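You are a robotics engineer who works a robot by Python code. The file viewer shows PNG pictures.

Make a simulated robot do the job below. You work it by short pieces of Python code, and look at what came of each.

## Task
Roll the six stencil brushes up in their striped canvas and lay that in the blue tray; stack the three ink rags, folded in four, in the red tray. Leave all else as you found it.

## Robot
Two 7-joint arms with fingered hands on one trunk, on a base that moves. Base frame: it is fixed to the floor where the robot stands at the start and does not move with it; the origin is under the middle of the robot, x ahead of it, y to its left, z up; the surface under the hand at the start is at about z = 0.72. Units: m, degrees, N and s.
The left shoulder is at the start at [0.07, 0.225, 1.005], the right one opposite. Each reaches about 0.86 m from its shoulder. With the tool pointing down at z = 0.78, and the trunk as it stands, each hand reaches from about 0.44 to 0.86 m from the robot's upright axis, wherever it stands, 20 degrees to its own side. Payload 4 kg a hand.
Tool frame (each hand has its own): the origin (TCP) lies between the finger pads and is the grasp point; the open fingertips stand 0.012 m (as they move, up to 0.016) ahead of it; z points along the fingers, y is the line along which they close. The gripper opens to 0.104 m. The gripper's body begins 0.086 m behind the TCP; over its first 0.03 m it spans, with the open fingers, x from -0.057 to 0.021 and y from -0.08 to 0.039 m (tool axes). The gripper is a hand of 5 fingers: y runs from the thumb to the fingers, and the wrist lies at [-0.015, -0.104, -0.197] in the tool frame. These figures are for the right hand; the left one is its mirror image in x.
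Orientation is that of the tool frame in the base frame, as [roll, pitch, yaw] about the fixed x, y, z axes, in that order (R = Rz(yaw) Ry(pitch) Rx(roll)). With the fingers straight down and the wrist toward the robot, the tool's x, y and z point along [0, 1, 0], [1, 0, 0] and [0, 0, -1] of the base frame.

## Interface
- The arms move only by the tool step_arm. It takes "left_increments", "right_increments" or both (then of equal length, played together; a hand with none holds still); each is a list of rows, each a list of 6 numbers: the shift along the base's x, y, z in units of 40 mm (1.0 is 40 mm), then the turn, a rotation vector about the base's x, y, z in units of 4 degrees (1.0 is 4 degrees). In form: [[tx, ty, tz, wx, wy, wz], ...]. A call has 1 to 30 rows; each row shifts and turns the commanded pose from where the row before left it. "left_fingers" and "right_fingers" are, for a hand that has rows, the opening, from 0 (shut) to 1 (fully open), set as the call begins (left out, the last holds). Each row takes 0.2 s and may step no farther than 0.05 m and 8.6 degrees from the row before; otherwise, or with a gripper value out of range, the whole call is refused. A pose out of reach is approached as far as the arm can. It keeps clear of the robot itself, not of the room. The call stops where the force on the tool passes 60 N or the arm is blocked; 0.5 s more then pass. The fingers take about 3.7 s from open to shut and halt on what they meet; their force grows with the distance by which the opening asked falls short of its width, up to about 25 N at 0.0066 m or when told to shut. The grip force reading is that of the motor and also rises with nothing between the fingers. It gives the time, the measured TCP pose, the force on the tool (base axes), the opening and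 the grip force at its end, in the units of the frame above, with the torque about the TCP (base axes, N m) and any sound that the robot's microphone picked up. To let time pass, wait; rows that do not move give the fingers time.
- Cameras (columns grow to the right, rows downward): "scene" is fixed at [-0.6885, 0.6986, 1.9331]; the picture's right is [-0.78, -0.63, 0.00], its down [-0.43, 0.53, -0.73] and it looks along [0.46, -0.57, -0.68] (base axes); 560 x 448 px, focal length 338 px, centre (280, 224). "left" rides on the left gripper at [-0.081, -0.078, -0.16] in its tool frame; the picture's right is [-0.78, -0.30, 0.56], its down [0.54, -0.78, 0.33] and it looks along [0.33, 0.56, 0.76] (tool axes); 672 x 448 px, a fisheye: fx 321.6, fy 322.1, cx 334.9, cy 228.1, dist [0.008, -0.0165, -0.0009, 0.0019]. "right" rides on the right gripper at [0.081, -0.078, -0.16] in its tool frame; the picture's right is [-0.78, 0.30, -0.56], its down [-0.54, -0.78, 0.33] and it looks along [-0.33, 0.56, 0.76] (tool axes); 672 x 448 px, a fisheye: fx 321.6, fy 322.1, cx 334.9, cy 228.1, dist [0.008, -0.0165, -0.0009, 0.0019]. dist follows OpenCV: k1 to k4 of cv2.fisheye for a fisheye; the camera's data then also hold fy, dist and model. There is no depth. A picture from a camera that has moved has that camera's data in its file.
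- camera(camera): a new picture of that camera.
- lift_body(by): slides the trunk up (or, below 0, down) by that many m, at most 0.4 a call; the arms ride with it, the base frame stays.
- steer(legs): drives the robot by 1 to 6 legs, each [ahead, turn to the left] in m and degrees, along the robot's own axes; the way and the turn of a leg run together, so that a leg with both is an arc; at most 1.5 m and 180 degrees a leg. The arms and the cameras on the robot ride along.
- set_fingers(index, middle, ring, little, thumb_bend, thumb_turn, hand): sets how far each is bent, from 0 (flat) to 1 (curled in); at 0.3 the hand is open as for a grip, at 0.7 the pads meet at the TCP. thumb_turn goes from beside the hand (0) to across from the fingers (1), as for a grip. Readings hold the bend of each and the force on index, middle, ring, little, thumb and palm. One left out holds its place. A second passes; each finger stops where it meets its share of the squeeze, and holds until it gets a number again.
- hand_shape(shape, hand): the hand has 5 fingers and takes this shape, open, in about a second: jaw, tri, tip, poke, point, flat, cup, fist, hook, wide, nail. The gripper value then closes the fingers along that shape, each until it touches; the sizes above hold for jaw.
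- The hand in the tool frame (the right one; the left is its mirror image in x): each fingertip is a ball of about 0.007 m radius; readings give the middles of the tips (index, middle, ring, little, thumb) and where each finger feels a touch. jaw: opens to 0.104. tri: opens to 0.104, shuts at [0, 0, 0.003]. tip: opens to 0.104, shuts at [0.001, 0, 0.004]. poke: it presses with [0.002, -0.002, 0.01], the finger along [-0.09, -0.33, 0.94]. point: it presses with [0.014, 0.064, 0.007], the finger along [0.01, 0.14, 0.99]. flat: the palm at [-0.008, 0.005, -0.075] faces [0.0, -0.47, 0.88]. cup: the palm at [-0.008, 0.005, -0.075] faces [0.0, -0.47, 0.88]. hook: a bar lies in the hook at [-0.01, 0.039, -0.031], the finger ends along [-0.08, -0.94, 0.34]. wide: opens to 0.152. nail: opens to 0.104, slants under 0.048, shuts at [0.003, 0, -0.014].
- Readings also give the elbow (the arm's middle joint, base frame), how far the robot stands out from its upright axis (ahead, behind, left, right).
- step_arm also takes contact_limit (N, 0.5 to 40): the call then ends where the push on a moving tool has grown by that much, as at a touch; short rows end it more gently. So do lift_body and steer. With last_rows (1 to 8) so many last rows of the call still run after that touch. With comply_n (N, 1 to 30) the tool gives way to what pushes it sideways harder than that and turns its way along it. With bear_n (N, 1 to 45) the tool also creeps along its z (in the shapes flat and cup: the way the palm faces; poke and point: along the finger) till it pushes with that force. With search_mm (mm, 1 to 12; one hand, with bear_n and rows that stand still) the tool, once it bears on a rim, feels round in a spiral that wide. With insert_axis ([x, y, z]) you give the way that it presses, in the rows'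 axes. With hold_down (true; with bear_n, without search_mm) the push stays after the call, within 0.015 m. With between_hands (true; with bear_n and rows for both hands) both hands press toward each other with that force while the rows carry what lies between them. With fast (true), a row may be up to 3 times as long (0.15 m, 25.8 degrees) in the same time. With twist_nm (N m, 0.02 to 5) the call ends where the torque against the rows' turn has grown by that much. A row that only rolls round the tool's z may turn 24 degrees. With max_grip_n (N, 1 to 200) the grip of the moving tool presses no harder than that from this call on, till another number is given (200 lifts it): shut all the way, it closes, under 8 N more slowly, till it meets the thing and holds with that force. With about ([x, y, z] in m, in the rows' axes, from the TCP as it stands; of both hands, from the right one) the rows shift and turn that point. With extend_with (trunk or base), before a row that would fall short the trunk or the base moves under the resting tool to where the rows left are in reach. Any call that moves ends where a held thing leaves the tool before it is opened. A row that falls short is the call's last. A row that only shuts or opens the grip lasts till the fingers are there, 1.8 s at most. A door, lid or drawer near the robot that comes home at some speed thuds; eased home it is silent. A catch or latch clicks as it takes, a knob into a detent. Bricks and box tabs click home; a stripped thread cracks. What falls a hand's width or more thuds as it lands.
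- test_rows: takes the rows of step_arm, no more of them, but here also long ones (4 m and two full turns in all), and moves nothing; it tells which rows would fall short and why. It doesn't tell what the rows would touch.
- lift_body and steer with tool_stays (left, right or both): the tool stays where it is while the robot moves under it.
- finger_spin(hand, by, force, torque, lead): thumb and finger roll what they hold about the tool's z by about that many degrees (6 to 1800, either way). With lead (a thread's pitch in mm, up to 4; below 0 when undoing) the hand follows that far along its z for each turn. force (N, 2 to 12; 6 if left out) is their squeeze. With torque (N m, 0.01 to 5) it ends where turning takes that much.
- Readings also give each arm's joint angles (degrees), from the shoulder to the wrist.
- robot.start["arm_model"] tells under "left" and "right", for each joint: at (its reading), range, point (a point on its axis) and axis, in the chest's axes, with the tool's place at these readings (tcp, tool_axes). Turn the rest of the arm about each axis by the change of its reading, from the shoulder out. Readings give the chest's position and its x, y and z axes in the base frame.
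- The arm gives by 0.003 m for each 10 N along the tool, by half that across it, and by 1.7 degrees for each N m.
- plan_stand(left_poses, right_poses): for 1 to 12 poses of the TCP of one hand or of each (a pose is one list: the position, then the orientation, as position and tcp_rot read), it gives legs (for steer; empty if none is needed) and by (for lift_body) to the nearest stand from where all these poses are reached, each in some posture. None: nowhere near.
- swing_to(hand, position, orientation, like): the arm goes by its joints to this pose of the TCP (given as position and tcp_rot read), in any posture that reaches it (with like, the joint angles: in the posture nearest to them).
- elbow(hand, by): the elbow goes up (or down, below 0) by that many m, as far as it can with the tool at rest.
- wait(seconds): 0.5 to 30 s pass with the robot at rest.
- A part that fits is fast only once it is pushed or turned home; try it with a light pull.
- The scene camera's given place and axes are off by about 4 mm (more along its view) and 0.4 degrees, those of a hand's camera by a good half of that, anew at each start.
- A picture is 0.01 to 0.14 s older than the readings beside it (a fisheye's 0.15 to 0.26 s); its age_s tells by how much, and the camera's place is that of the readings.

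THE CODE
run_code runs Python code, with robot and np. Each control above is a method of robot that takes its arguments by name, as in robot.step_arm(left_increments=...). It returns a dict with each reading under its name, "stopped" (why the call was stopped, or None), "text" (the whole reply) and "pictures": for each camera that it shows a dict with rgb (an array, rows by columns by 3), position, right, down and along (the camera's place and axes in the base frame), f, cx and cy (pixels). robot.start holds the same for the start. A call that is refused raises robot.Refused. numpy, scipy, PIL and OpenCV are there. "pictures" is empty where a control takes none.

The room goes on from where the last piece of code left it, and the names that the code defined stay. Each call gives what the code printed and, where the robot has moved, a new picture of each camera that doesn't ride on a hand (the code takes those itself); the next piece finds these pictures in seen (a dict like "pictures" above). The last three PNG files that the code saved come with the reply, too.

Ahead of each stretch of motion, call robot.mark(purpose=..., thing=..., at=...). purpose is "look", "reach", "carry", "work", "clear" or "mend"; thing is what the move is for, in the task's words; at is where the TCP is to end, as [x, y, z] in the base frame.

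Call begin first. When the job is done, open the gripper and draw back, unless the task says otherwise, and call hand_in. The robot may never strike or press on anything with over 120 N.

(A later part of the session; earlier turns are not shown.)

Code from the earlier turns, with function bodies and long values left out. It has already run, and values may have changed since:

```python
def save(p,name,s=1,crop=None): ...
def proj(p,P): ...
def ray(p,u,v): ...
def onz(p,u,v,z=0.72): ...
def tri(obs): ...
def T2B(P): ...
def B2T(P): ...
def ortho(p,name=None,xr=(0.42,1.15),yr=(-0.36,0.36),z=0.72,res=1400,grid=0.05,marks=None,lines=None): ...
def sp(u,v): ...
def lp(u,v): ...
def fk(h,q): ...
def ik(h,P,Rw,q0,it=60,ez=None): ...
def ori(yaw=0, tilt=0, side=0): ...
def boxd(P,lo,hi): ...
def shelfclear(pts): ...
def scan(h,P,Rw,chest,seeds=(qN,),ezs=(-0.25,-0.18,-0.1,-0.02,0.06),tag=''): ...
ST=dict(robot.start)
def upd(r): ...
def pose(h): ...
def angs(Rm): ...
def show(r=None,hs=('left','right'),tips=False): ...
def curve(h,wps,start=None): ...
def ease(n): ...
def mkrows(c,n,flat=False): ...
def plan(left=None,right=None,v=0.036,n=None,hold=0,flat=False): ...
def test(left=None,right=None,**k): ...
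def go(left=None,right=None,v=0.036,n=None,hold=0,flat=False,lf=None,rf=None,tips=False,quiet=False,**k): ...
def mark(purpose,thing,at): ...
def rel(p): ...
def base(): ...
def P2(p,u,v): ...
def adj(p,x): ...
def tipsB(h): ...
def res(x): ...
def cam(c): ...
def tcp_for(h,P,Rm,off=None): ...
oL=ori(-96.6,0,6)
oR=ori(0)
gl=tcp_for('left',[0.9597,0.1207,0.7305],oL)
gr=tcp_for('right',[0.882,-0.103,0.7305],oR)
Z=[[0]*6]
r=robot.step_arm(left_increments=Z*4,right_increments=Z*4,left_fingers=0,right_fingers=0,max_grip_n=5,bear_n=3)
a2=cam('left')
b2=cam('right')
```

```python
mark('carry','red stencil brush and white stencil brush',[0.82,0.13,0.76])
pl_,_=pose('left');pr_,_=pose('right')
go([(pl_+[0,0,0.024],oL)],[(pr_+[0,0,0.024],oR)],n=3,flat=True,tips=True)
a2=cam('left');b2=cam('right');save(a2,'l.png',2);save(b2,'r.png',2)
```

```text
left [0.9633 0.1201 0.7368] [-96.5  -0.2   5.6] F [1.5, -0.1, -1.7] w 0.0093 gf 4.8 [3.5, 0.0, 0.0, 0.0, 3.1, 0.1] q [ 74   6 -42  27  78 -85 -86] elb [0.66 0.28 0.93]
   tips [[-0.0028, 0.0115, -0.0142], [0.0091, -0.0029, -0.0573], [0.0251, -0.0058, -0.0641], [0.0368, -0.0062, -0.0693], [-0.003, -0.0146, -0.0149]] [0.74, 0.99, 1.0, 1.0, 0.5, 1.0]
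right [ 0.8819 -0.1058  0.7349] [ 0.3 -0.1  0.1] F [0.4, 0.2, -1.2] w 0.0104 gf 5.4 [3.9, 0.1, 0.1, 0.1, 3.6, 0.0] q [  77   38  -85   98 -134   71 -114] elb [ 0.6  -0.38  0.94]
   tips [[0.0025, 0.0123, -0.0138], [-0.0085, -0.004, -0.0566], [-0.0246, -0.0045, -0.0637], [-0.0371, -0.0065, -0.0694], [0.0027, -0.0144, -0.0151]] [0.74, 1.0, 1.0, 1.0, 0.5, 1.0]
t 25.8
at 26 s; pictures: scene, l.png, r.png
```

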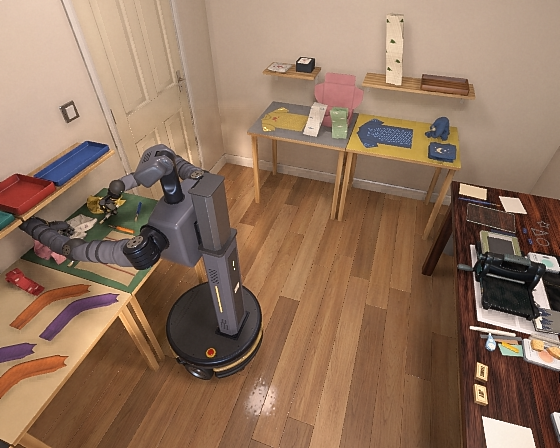

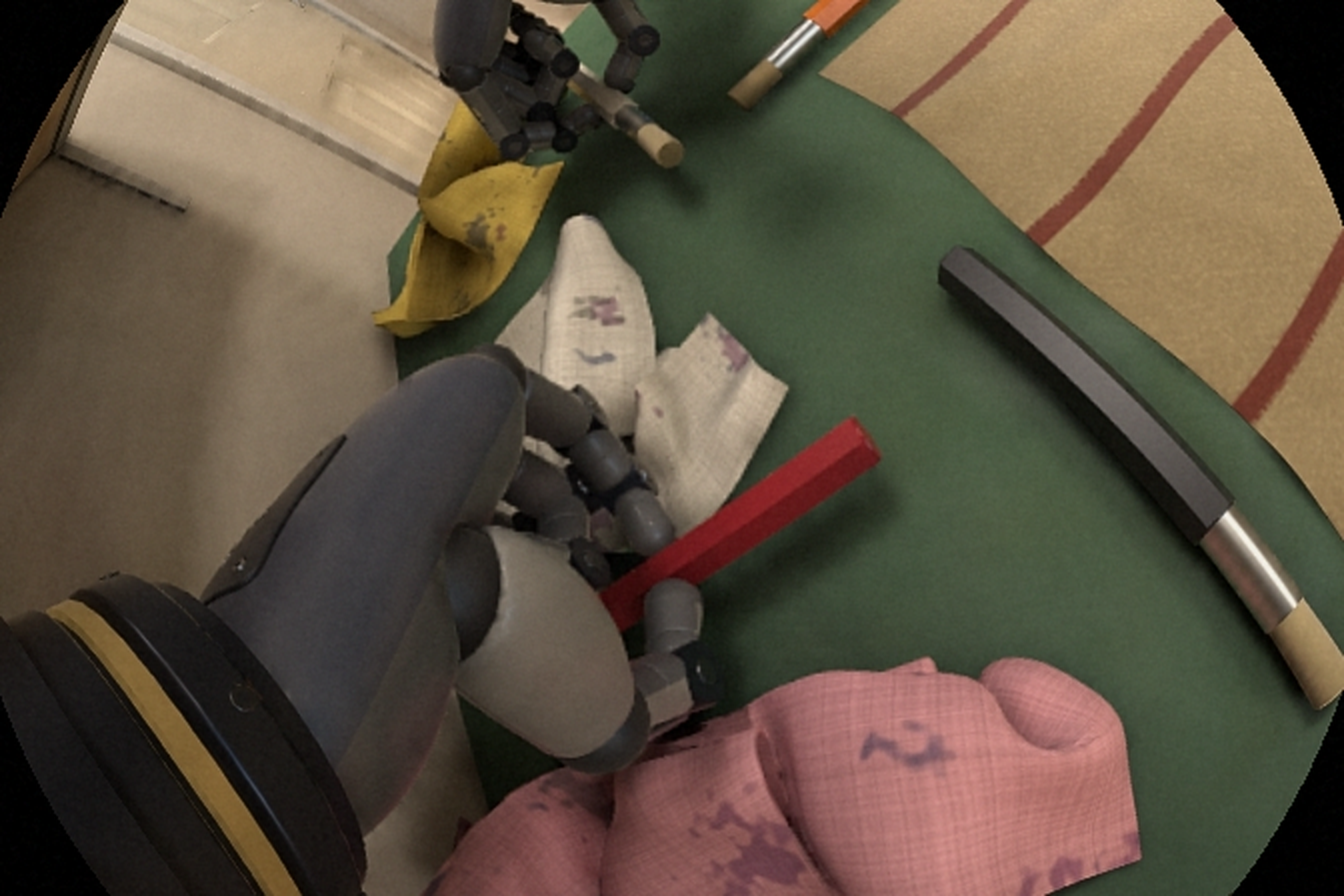

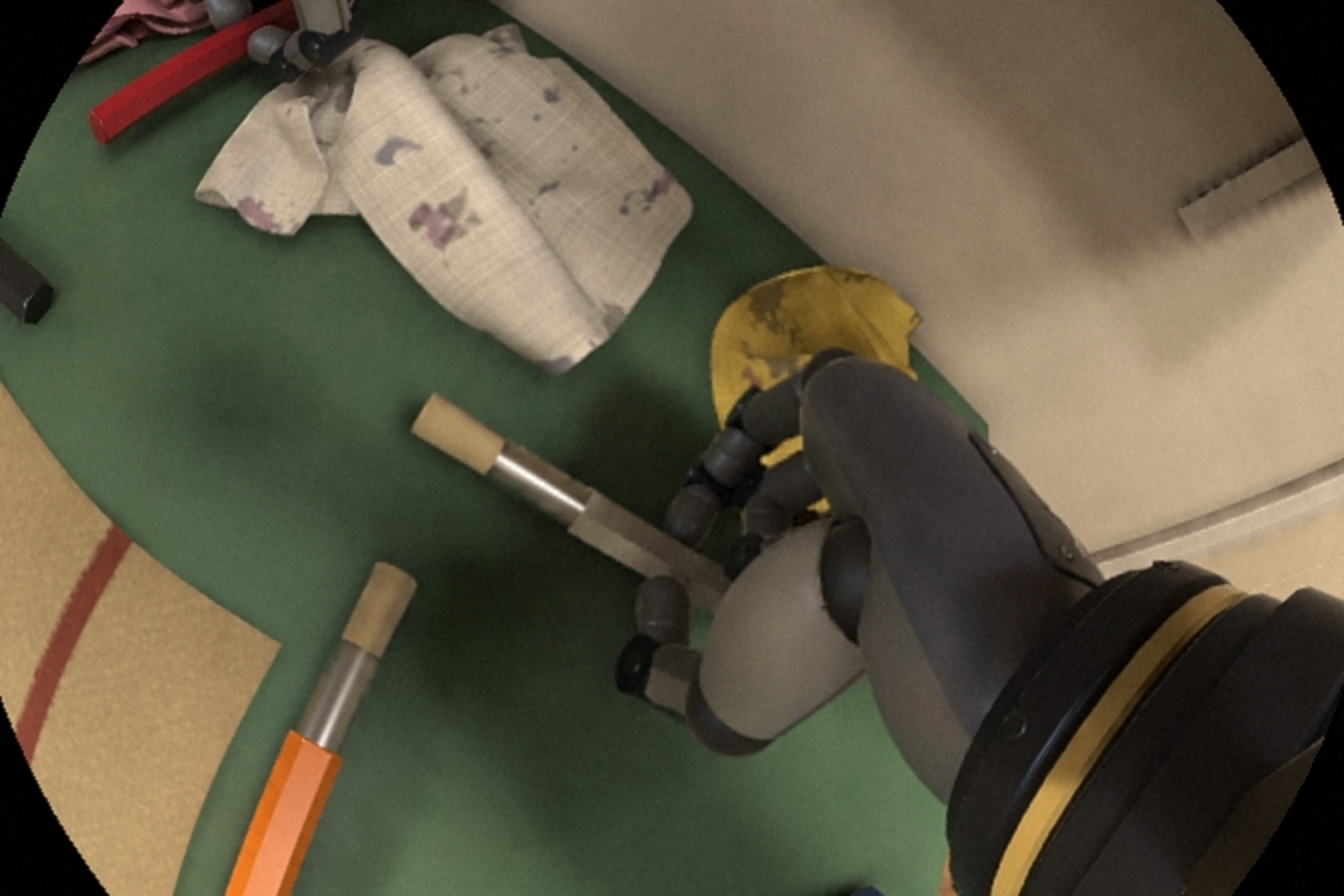

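```python
mark('carry','red stencil brush',[0.61,0.109,0.716])
r=robot.steer(legs=[[-0.14,0.0]]);show(r);base()
oP=ori(0,0,6)
g=tcp_for('left',[0.61,0.109,0.7295],oP)
pL=[([0.75,0.13,0.765],ori(-55,0,6)),(g+[0.01,0,0.035],ori(-5,0,6)),(g+[0,0,0.012],oP)]
r=test(pL,v=0.033)
if 'every row is in reach' in r['text'] and not ST['stopped']:
    go(pL,v=0.033)
    a2=cam('left');b2=cam('right');save(a2,'l.png',2);save(b2,'r.png',2)
```

```text
left [0.8276 0.1222 0.7359] [-96.5  -0.    5.8] F [1.3, 1.0, -1.4] w 0.0093 gf 4.5 [3.5, 0.1, 0.1, 0.0, 3.1, 0.0] q [ 74   6 -42  28  78 -85 -86] elb [0.53 0.28 0.93]
right [ 0.7461 -0.1034  0.7342] [ 0.3 -0.2  0.1] F [-0.3, -0.4, -0.3] w 0.0103 gf 4.7 [3.8, 0.0, 0.0, 0.1, 3.5, 0.0] q [  77   38  -85   98 -134   71 -114] elb [ 0.47 -0.38  0.94]
t 27.7
base [0.139 0.036] -0.4 chest [0.137 0.036 1.005]
17 rows: every row is in reach
left [0.6089 0.113  0.7272] [-0.1 -0.   6. ] F [3.3, 1.8, -1.9] w 0.0093 gf 4.6 [3.4, 0.0, 0.1, 0.1, 3.2, 0.0] q [  39   21  -52  122   12 -111   54] elb [0.42 0.36 0.77]
t 31.5
at 31 s; pictures: scene, l.png, r.png
```

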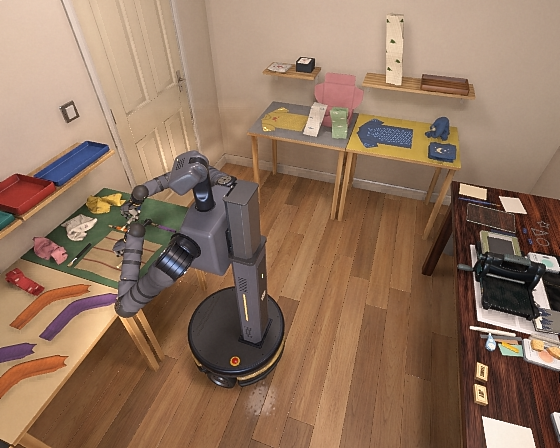

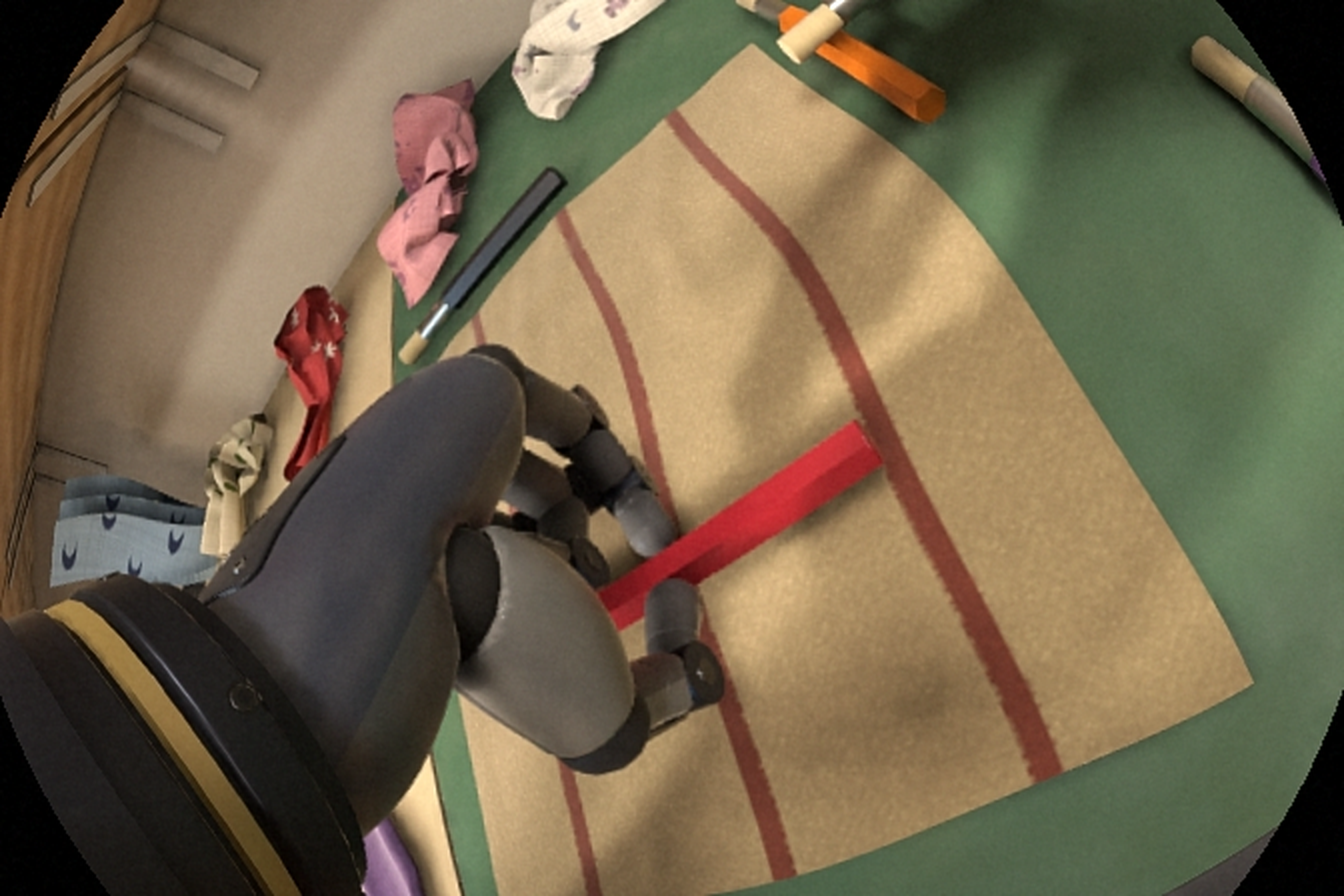

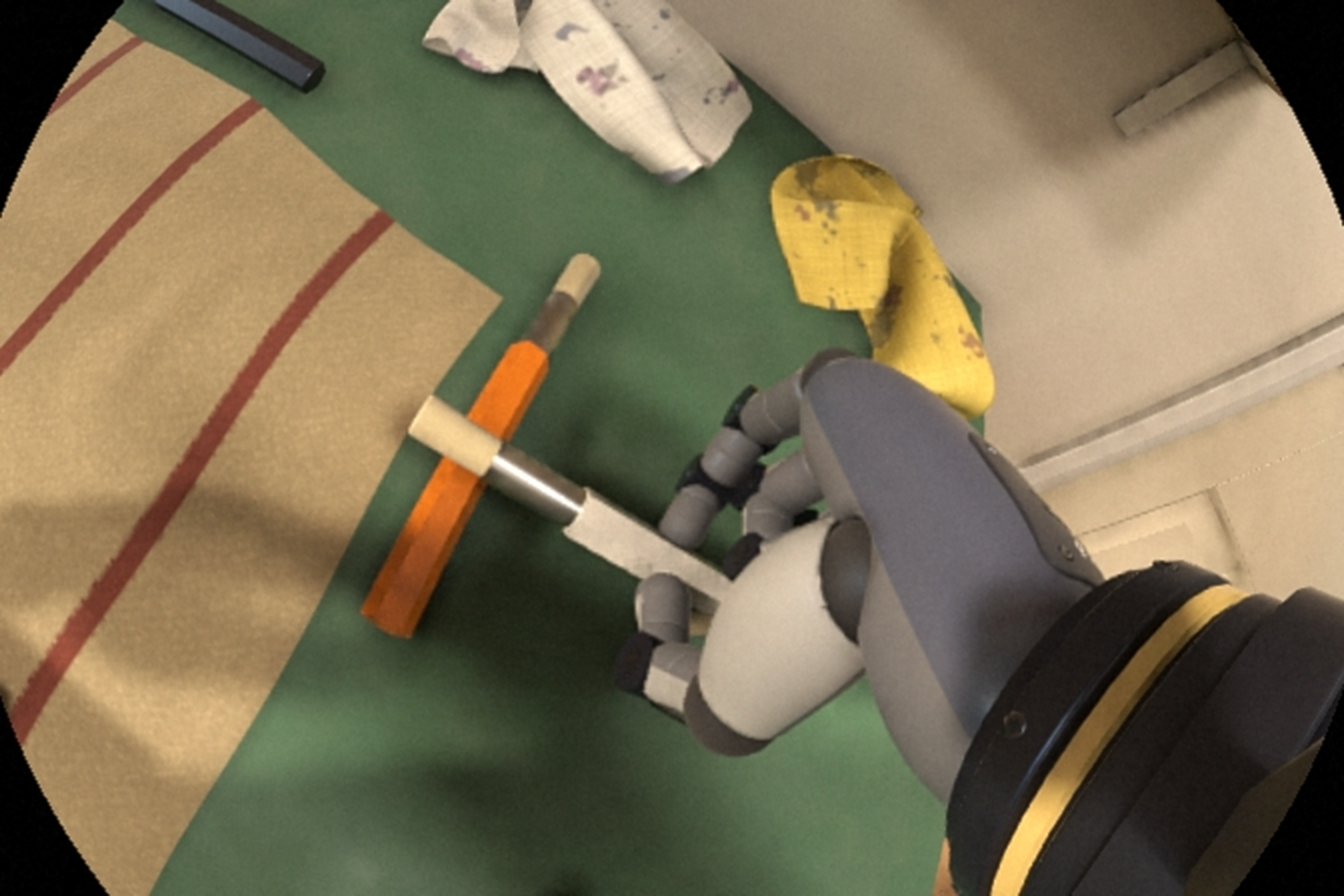

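```python
r=robot.lift_body(by=0.09,tool_stays='both');show(r);base()
if B2T(ST['left_elbow'])[2]>0.8:
    go([(g,oP)],n=3)
    r=robot.step_arm(left_increments=Z*1,left_fingers=0.22);show(r,['left'],tips=True)
    a2=cam('left');save(a2,'l.png',2)
```

```text
left [0.6097 0.1127 0.7266] [-0.1 -0.   6.1] F [4.0, 2.4, -3.3] w 0.0093 gf 5.1 [3.5, 0.0, 0.0, 0.0, 3.2, 0.1] q [ 32  24 -57 116   5 -97  57] elb [0.38 0.38 0.84]
right [ 0.7459 -0.1035  0.7339] [ 0.3 -0.2  0.1] F [0.2, 0.0, 0.6] w 0.0098 gf 5.0 [4.2, 0.1, 0.0, 0.1, 3.9, 0.1] q [  69   36  -89   92 -142   63 -111] elb [ 0.46 -0.37  0.99]
t 33.4
base [0.139 0.036] -0.4 chest [0.136 0.036 1.093]
left [0.6096 0.1122 0.717 ] [-0.1  0.1  6.1] F [3.8, 3.8, -0.7] w 0.0095 gf 4.8 [4.4, 0.0, 0.0, 0.1, 4.5, 0.1] q [ 31  24 -58 115   4 -95  57] elb [0.38 0.38 0.83]
t 34.2
left [0.6095 0.1121 0.7164] [-0.1 -0.   6.1] F [4.1, 3.6, -4.9] w 0.0228 gf 0.0 [0.0, 0.1, 0.0, 0.0, 0.0, 0.0] q [ 31  24 -58 115   4 -95  57] elb [0.38 0.38 0.83]
   tips [[-0.0029, 0.02, -0.0139], [0.0093, -0.0042, -0.048], [0.0253, -0.0071, -0.0591], [0.0367, -0.0082, -0.0642], [-0.0027, -0.019, -0.0149]] [0.72, 0.94, 0.97, 0.98, 0.5, 1.0]
t 35.5
at 35 s; pictures: scene, l.png
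```

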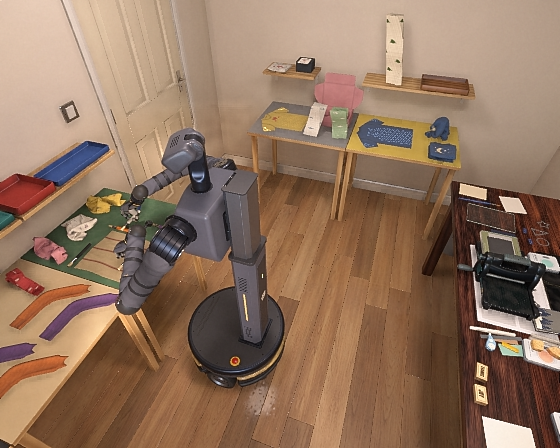

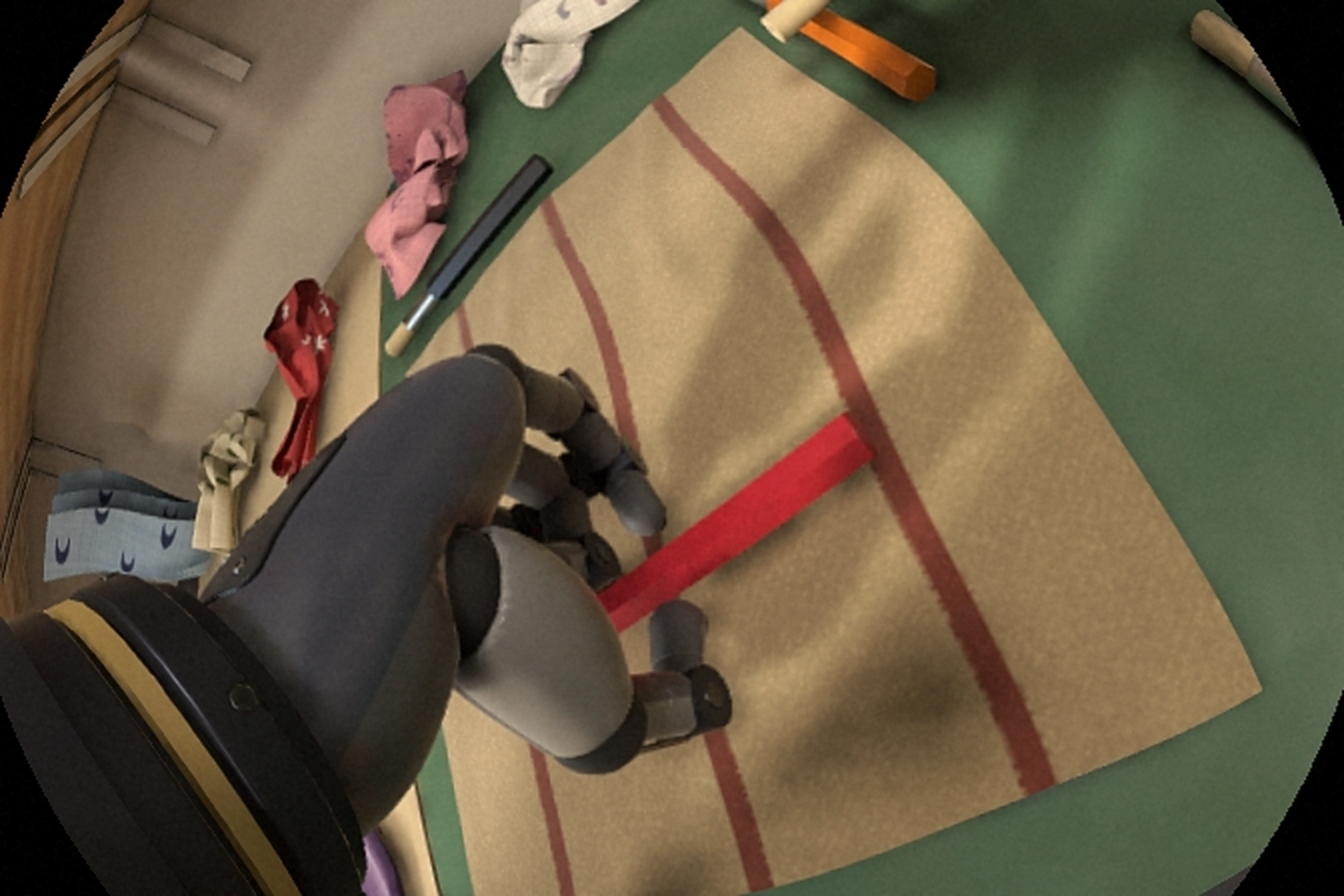

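```python
ortho(a2,'ol.png',xr=(0.48,0.9),yr=(-0.15,0.3),z=0.727,res=2200,grid=0.02)
oB=ori(1.3)
gb=tcp_for('left',[0.842,0.167,0.7305],oB)
pl_,_=pose('left');pr_,_=pose('right')
pL=[(pl_+[0.003,0,0.03],oP),([0.72,0.17,0.765],ori(0,0,3)),(gb+[-0.005,0,0.03],oB),(gb,oB)]
gw=tcp_for('right',[0.6255,0.109,0.745],ori(0))
pR=[(pr_+[-0.02,0.0,0.02],ori(0)),([0.66,-0.07,0.765],ori(0))]
test(pL,pR)
q,e=ik('left',gb-B2T(ST['chest position']),oB,ST['left_joint angles']);print(np.round(q),fk('left',q)[2][3]+B2T(ST['chest position']))
```

```text
11 rows: every row is in reach
[ 51.  15. -48.  63.  22. -64.  37.] [0.46609392 0.33283699 0.90168482]
at 35 s; pictures: scene, ol.png
```

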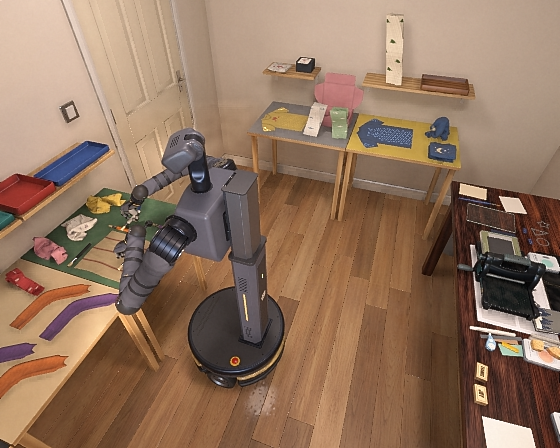

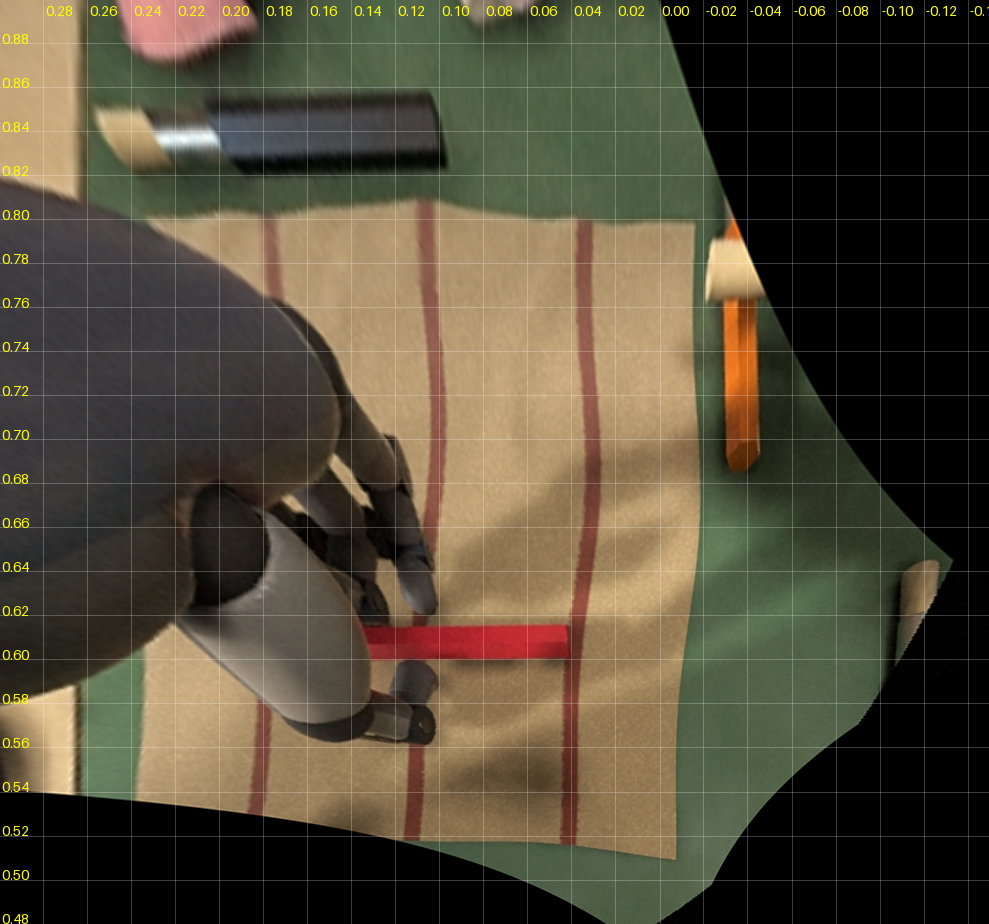

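```python
def nailgrip(hs):
    a={h+'_increments':Z*3 for h in hs}
    upd(robot.step_arm(**a,bear_n=3))
    a={h+'_increments':Z*4 for h in hs};a.update({h+'_fingers':0 for h in hs})
    r=robot.step_arm(**a,max_grip_n=5,bear_n=3);show(r,hs)
    return all(0.008<ST[h+'_gripper_width']<0.016 for h in hs)
gb=tcp_for('left',[0.8442,0.167,0.7295],oB)
pL=[(pl_+[0.002,0,0.028],oP),([0.72,0.14,0.765],ori(0,0,3)),(gb+[-0.004,0,0.03],oB),(gb,oB)]
mark('reach','black stencil brush',gb)
go(pL,v=0.033)
ok=nailgrip(['left'])
a2=cam('left');save(a2,'l.png',2)
```

```text
left [0.844  0.1691 0.7146] [ 1.5 -0.  -0.2] F [3.7, 3.1, -2.5] w 0.0229 gf 0.0 [0.1, 0.0, 0.0, 0.0, 0.1, 0.0] q [ 50  14 -45  63  21 -64  36] elb [0.46 0.33 0.9 ]
t 38.2
left [0.8454 0.1691 0.7118] [ 1.6  0.4 -0.3] F [3.6, 2.5, 1.6] w 0.0134 gf 5.2 [6.8, 0.0, 0.0, 0.0, 4.0, 0.0] q [ 50  14 -45  62  20 -63  36] elb [0.46 0.32 0.9 ]
t 40.6
at 41 s; pictures: scene, l.png
```

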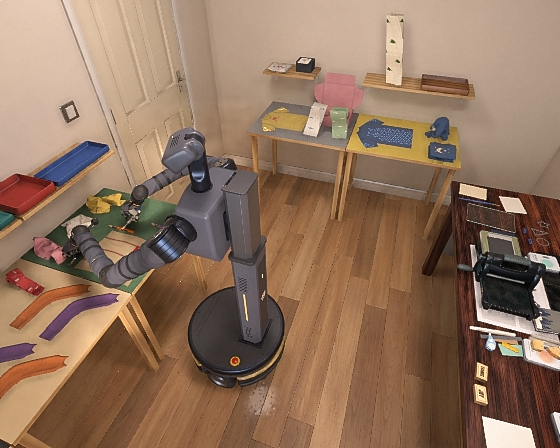

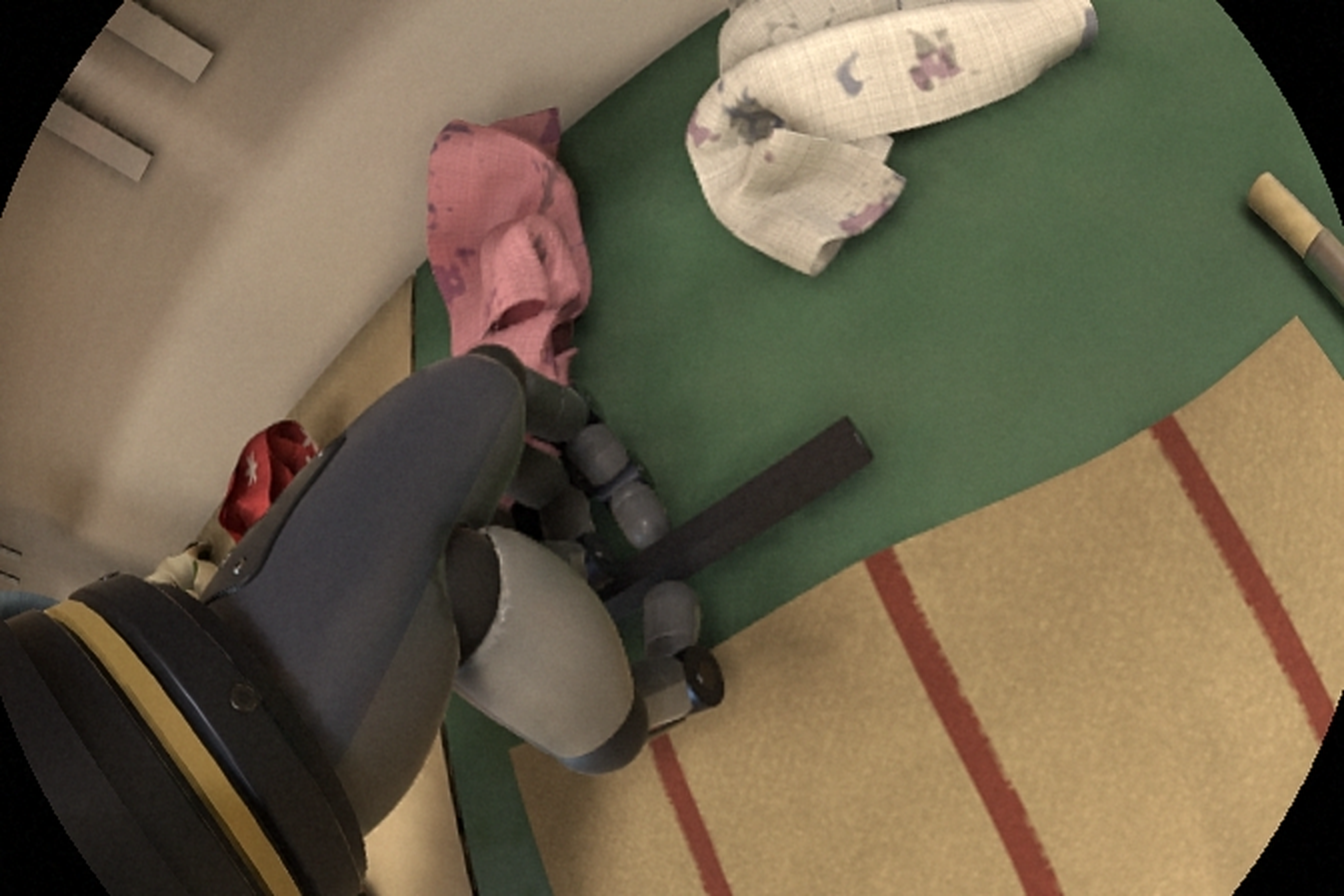

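```python
pl_,_=pose('left')
g=np.array([0.6255,0.111,0.7275])
mark('carry','black stencil brush',g)
go([(pl_+[0,0,0.012],oB),(pl_+[-0.01,0,0.032],oB),([0.72,0.135,0.755],ori(0)),(g+[0.006,0,0.012],ori(0)),(g,ori(0))],v=0.025)
if not ST['stopped']:
    r=robot.step_arm(left_increments=Z*1,left_fingers=0.22);show(r,['left'])
a2=cam('left');save(a2,'l.png',2);ortho(a2,'ol.png',xr=(0.48,0.75),yr=(-0.05,0.3),z=0.728,res=2800,grid=0.02)
```

```text
left [0.6246 0.1113 0.7249] [ 0.2 -0.3  0.3] F [6.4, 4.3, 0.7] w 0.0095 gf 5.3 [4.6, 0.1, 0.0, 0.1, 7.2, 0.0] q [ 28  24 -51 114   7 -91  55] elb [0.37 0.38 0.83]
t 43.5
left [0.6246 0.1111 0.7254] [ 0.1 -0.5  0.3] F [4.6, 3.1, 2.1] w 0.0253 gf 0.1 [0.0, 0.1, 0.1, 0.0, 5.1, 0.0] q [ 28  23 -51 114   8 -91  55] elb [0.37 0.38 0.83]
t 44.8
at 45 s; pictures: scene, l.png, ol.png
```

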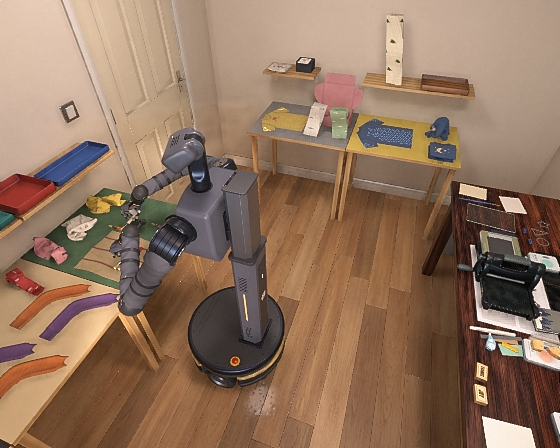

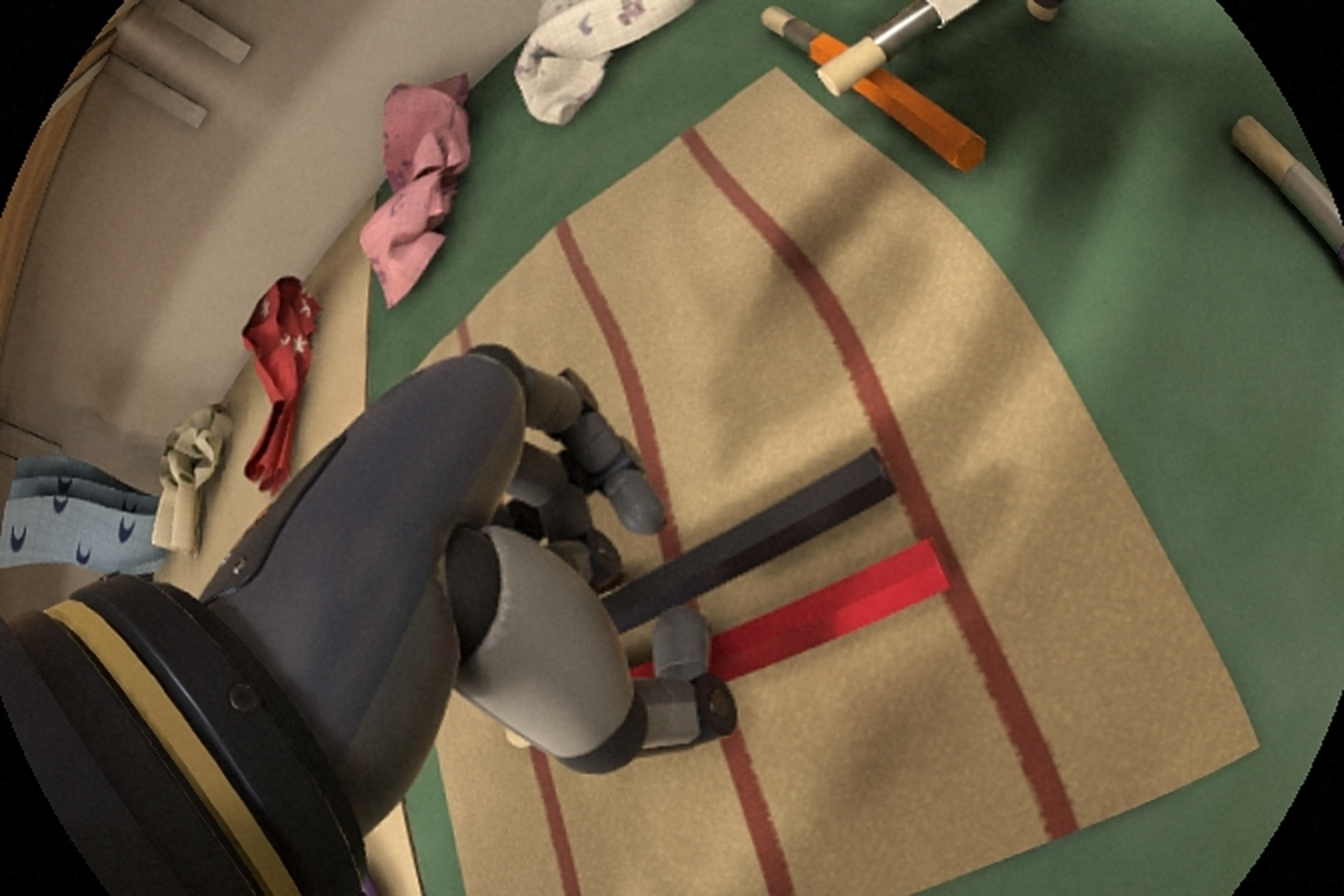

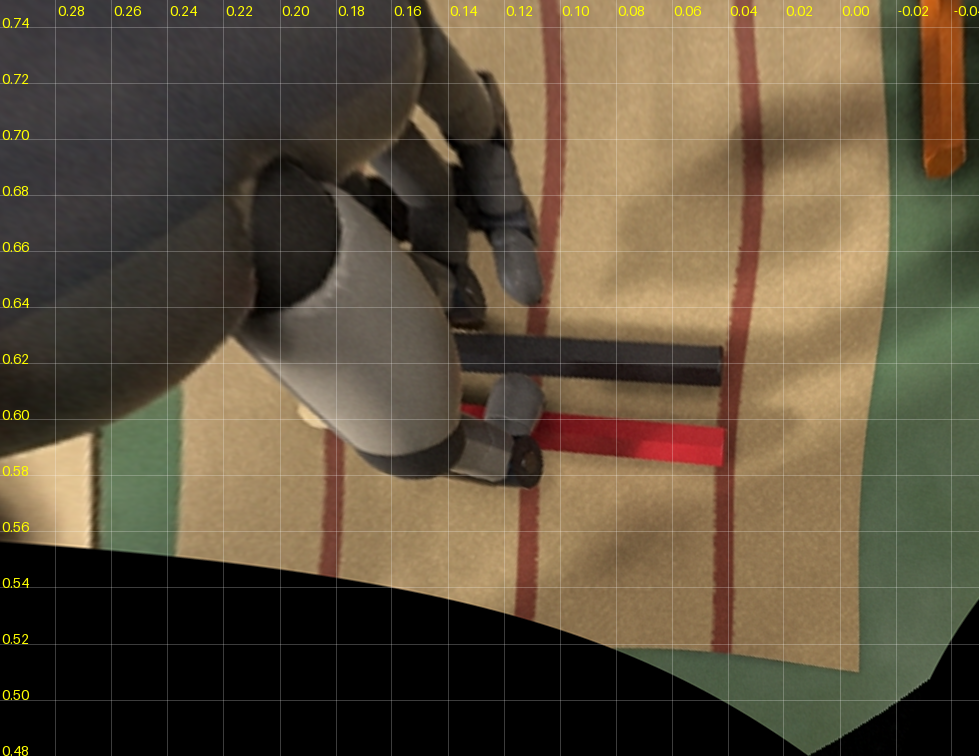

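```python
pl_,_=pose('left');pr_,_=pose('right')
g=np.array([0.641,0.108,0.731])
mark('carry','white stencil brush',g)
pL=[(pl_+[0,0,0.025],ori(0)),([0.66,0.2,0.775],ori(-25)),([0.73,0.29,0.775],ori(-65))]
pR=[(pr_+[-0.005,0.005,0.02],ori(0)),([0.70,-0.04,0.765],ori(-1))]
pR2=[([0.65,0.08,0.758],ori(-2)),(g+[0,0,0.01],ori(-2)),(g,ori(-2))]
go(pL,pR,v=0.036)
r=test(None,pR2,v=0.028)
if 'every row is in reach' in r['text'] and not ST['stopped']:
    go(None,pR2,v=0.028)
    b2=cam('right');save(b2,'r.png',2);ortho(b2,'or.png',xr=(0.48,0.75),yr=(-0.05,0.3),z=0.728,res=2800,grid=0.02)
```

```text
left [0.7302 0.29   0.773 ] [-65.2   0.4   0. ] F [0.5, -1.4, -1.1] w 0.0232 gf 0.0 [0.1, 0.0, 0.1, 0.0, 0.0, 0.0] q [ 47  43 -40  78  84 -73 -49] elb [0.4  0.48 0.94]
right [ 0.6996 -0.04    0.7644] [-0.7 -0.1  0.1] F [0.7, -1.0, 0.5] w 0.0089 gf 5.3 [4.8, 0.1, 0.1, 0.0, 4.5, 0.0] q [  70   30  -89  102 -145   76 -101] elb [ 0.48 -0.34  1.  ]
t 48.4
9 rows: every row is in reach
right [0.641  0.1084 0.7313] [-2.3 -0.1  0. ] F [0.3, -0.6, -0.8] w 0.0089 gf 4.7 [4.8, 0.1, 0.0, 0.0, 4.6, 0.0] q [  66    7  -93   93 -152   87  -88] elb [ 0.5  -0.21  0.96]
t 50.7
at 51 s; pictures: scene, r.png, or.png
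```

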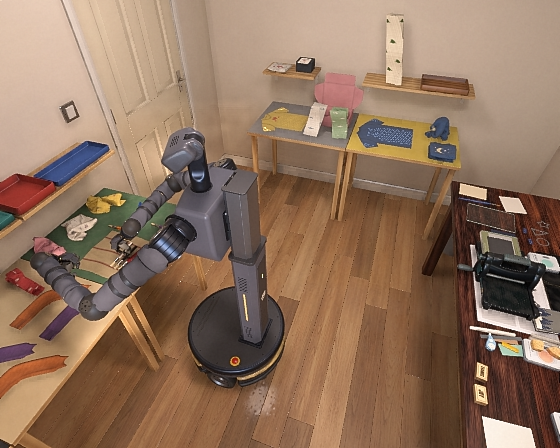

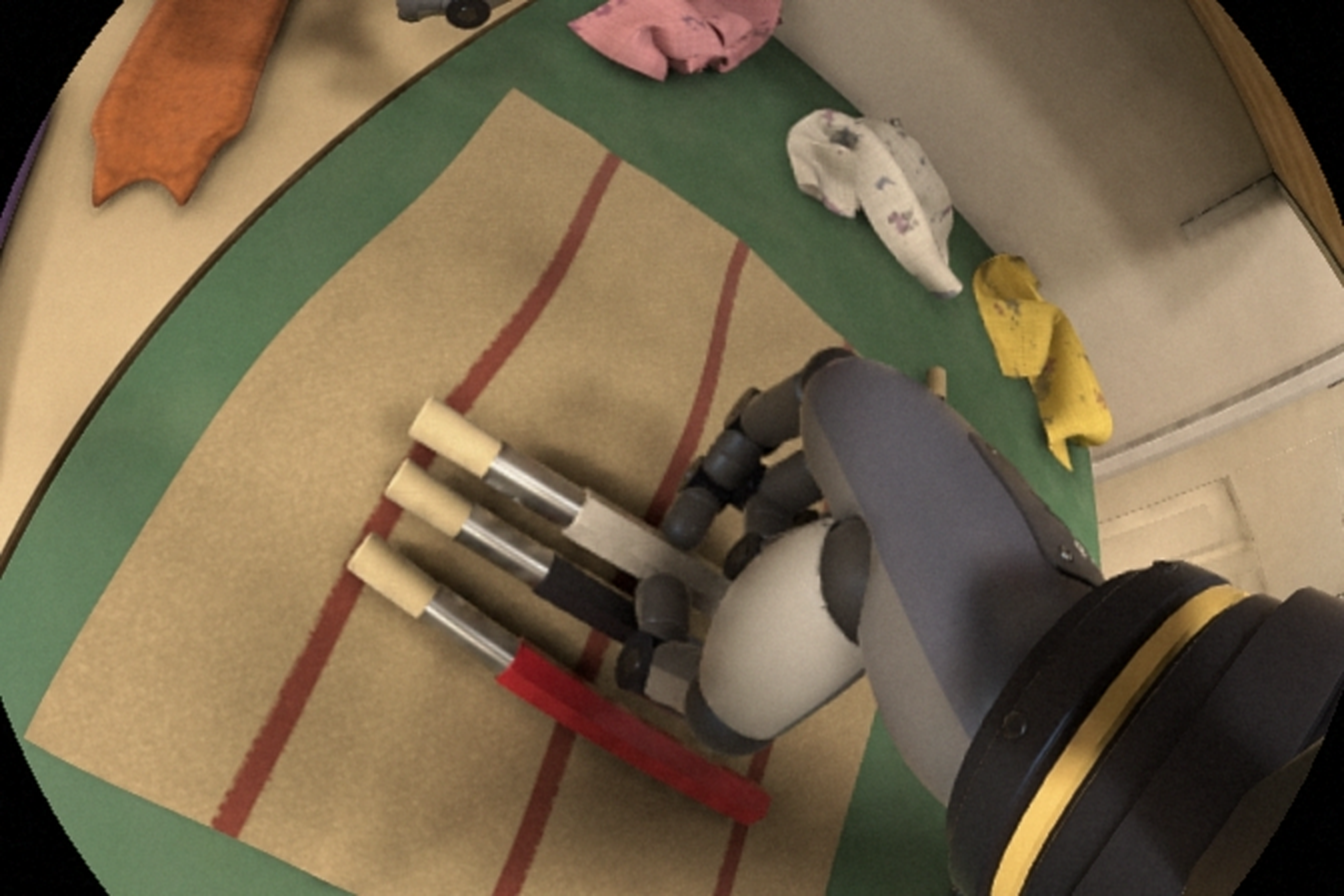

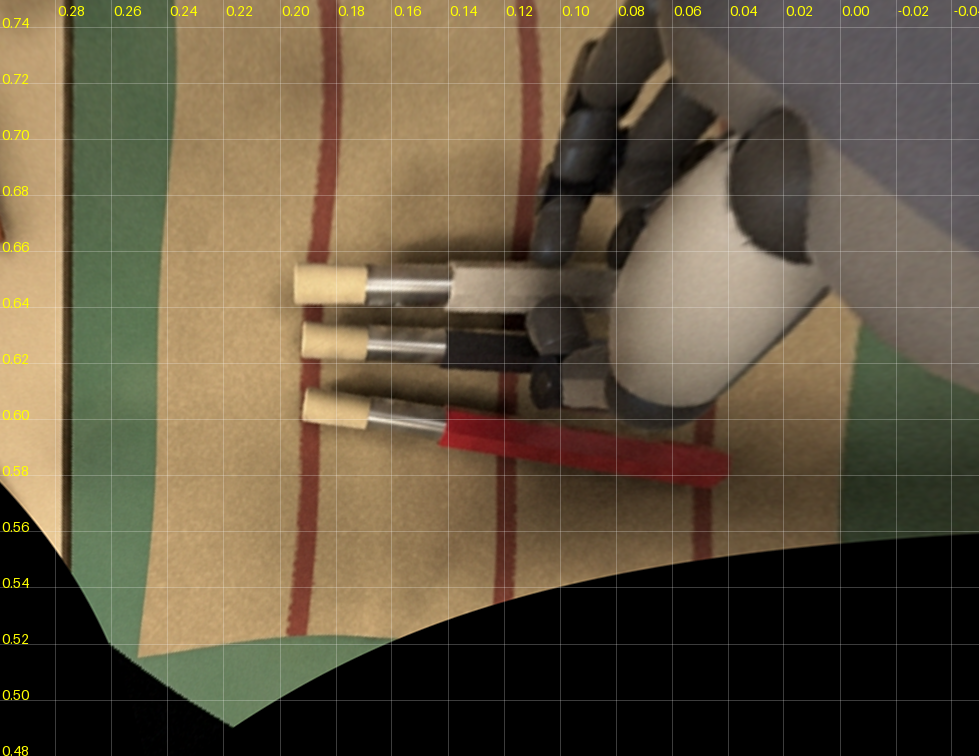

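```python
r=robot.step_arm(right_increments=Z*1,right_fingers=0.23);show(r,['right'])
pr_,_=pose('right')
oBl=ori(26.4);gbl=tcp_for('right',[0.7731,-0.1904,0.7295],oBl)
oO=ori(-89.5);go_=tcp_for('left',[0.758,-0.037,0.7295],oO)
mark('reach','blue stencil brush',gbl)
pR=[(pr_+[0,-0.003,0.022],ori(-2)),([0.70,-0.04,0.765],ori(10)),(gbl+[0,0.005,0.03],oBl),(gbl+[0,0,0.016],oBl)]
go(None,pR)
mark('reach','orange stencil brush',go_)
pL=[([0.75,0.1,0.772],ori(-82)),(go_+[0,0.01,0.035],oO),(go_+[0,0,0.018],oO)]
r=test(pL)
if 'every row is in reach' in r['text']:
    go(pL)
a2=cam('left');b2=cam('right');ortho(a2,'ol.png',xr=(0.48,0.88),yr=(-0.25,0.25),z=0.7265,res=2400,grid=0.02);ortho(b2,'or.png',xr=(0.6,0.9),yr=(-0.3,0.05),z=0.7265,res=2800,grid=0.02)
```

```text
right [0.6412 0.1085 0.7315] [-2.3 -0.1  0.1] F [0.1, -0.9, -0.8] w 0.0235 gf 0.0 [0.0, 0.0, 0.1, 0.1, 0.0, 0.0] q [  66    7  -93   93 -152   87  -88] elb [ 0.5  -0.21  0.96]
t 52.2
right [ 0.7749 -0.1932  0.7304] [26.3  0.3 -0.3] F [0.8, 1.0, -0.7] w 0.0236 gf 0.0 [0.1, 0.0, 0.1, 0.0, 0.0, 0.0] q [  73   46  -93   81 -111   37 -163] elb [ 0.44 -0.41  1.02]
t 55.0
12 rows: every row is in reach
left [ 0.759  -0.0369  0.7328] [-89.7  -0.4  -0.3] F [1.3, 1.8, 0.4] w 0.0232 gf 0.1 [0.1, 0.0, 0.1, 0.0, 0.1, 0.0] q [ 64  -3 -58  36  81 -68 -64] elb [0.51 0.22 0.96]
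t 57.8
at 58 s; pictures: scene, ol.png, or.png
```

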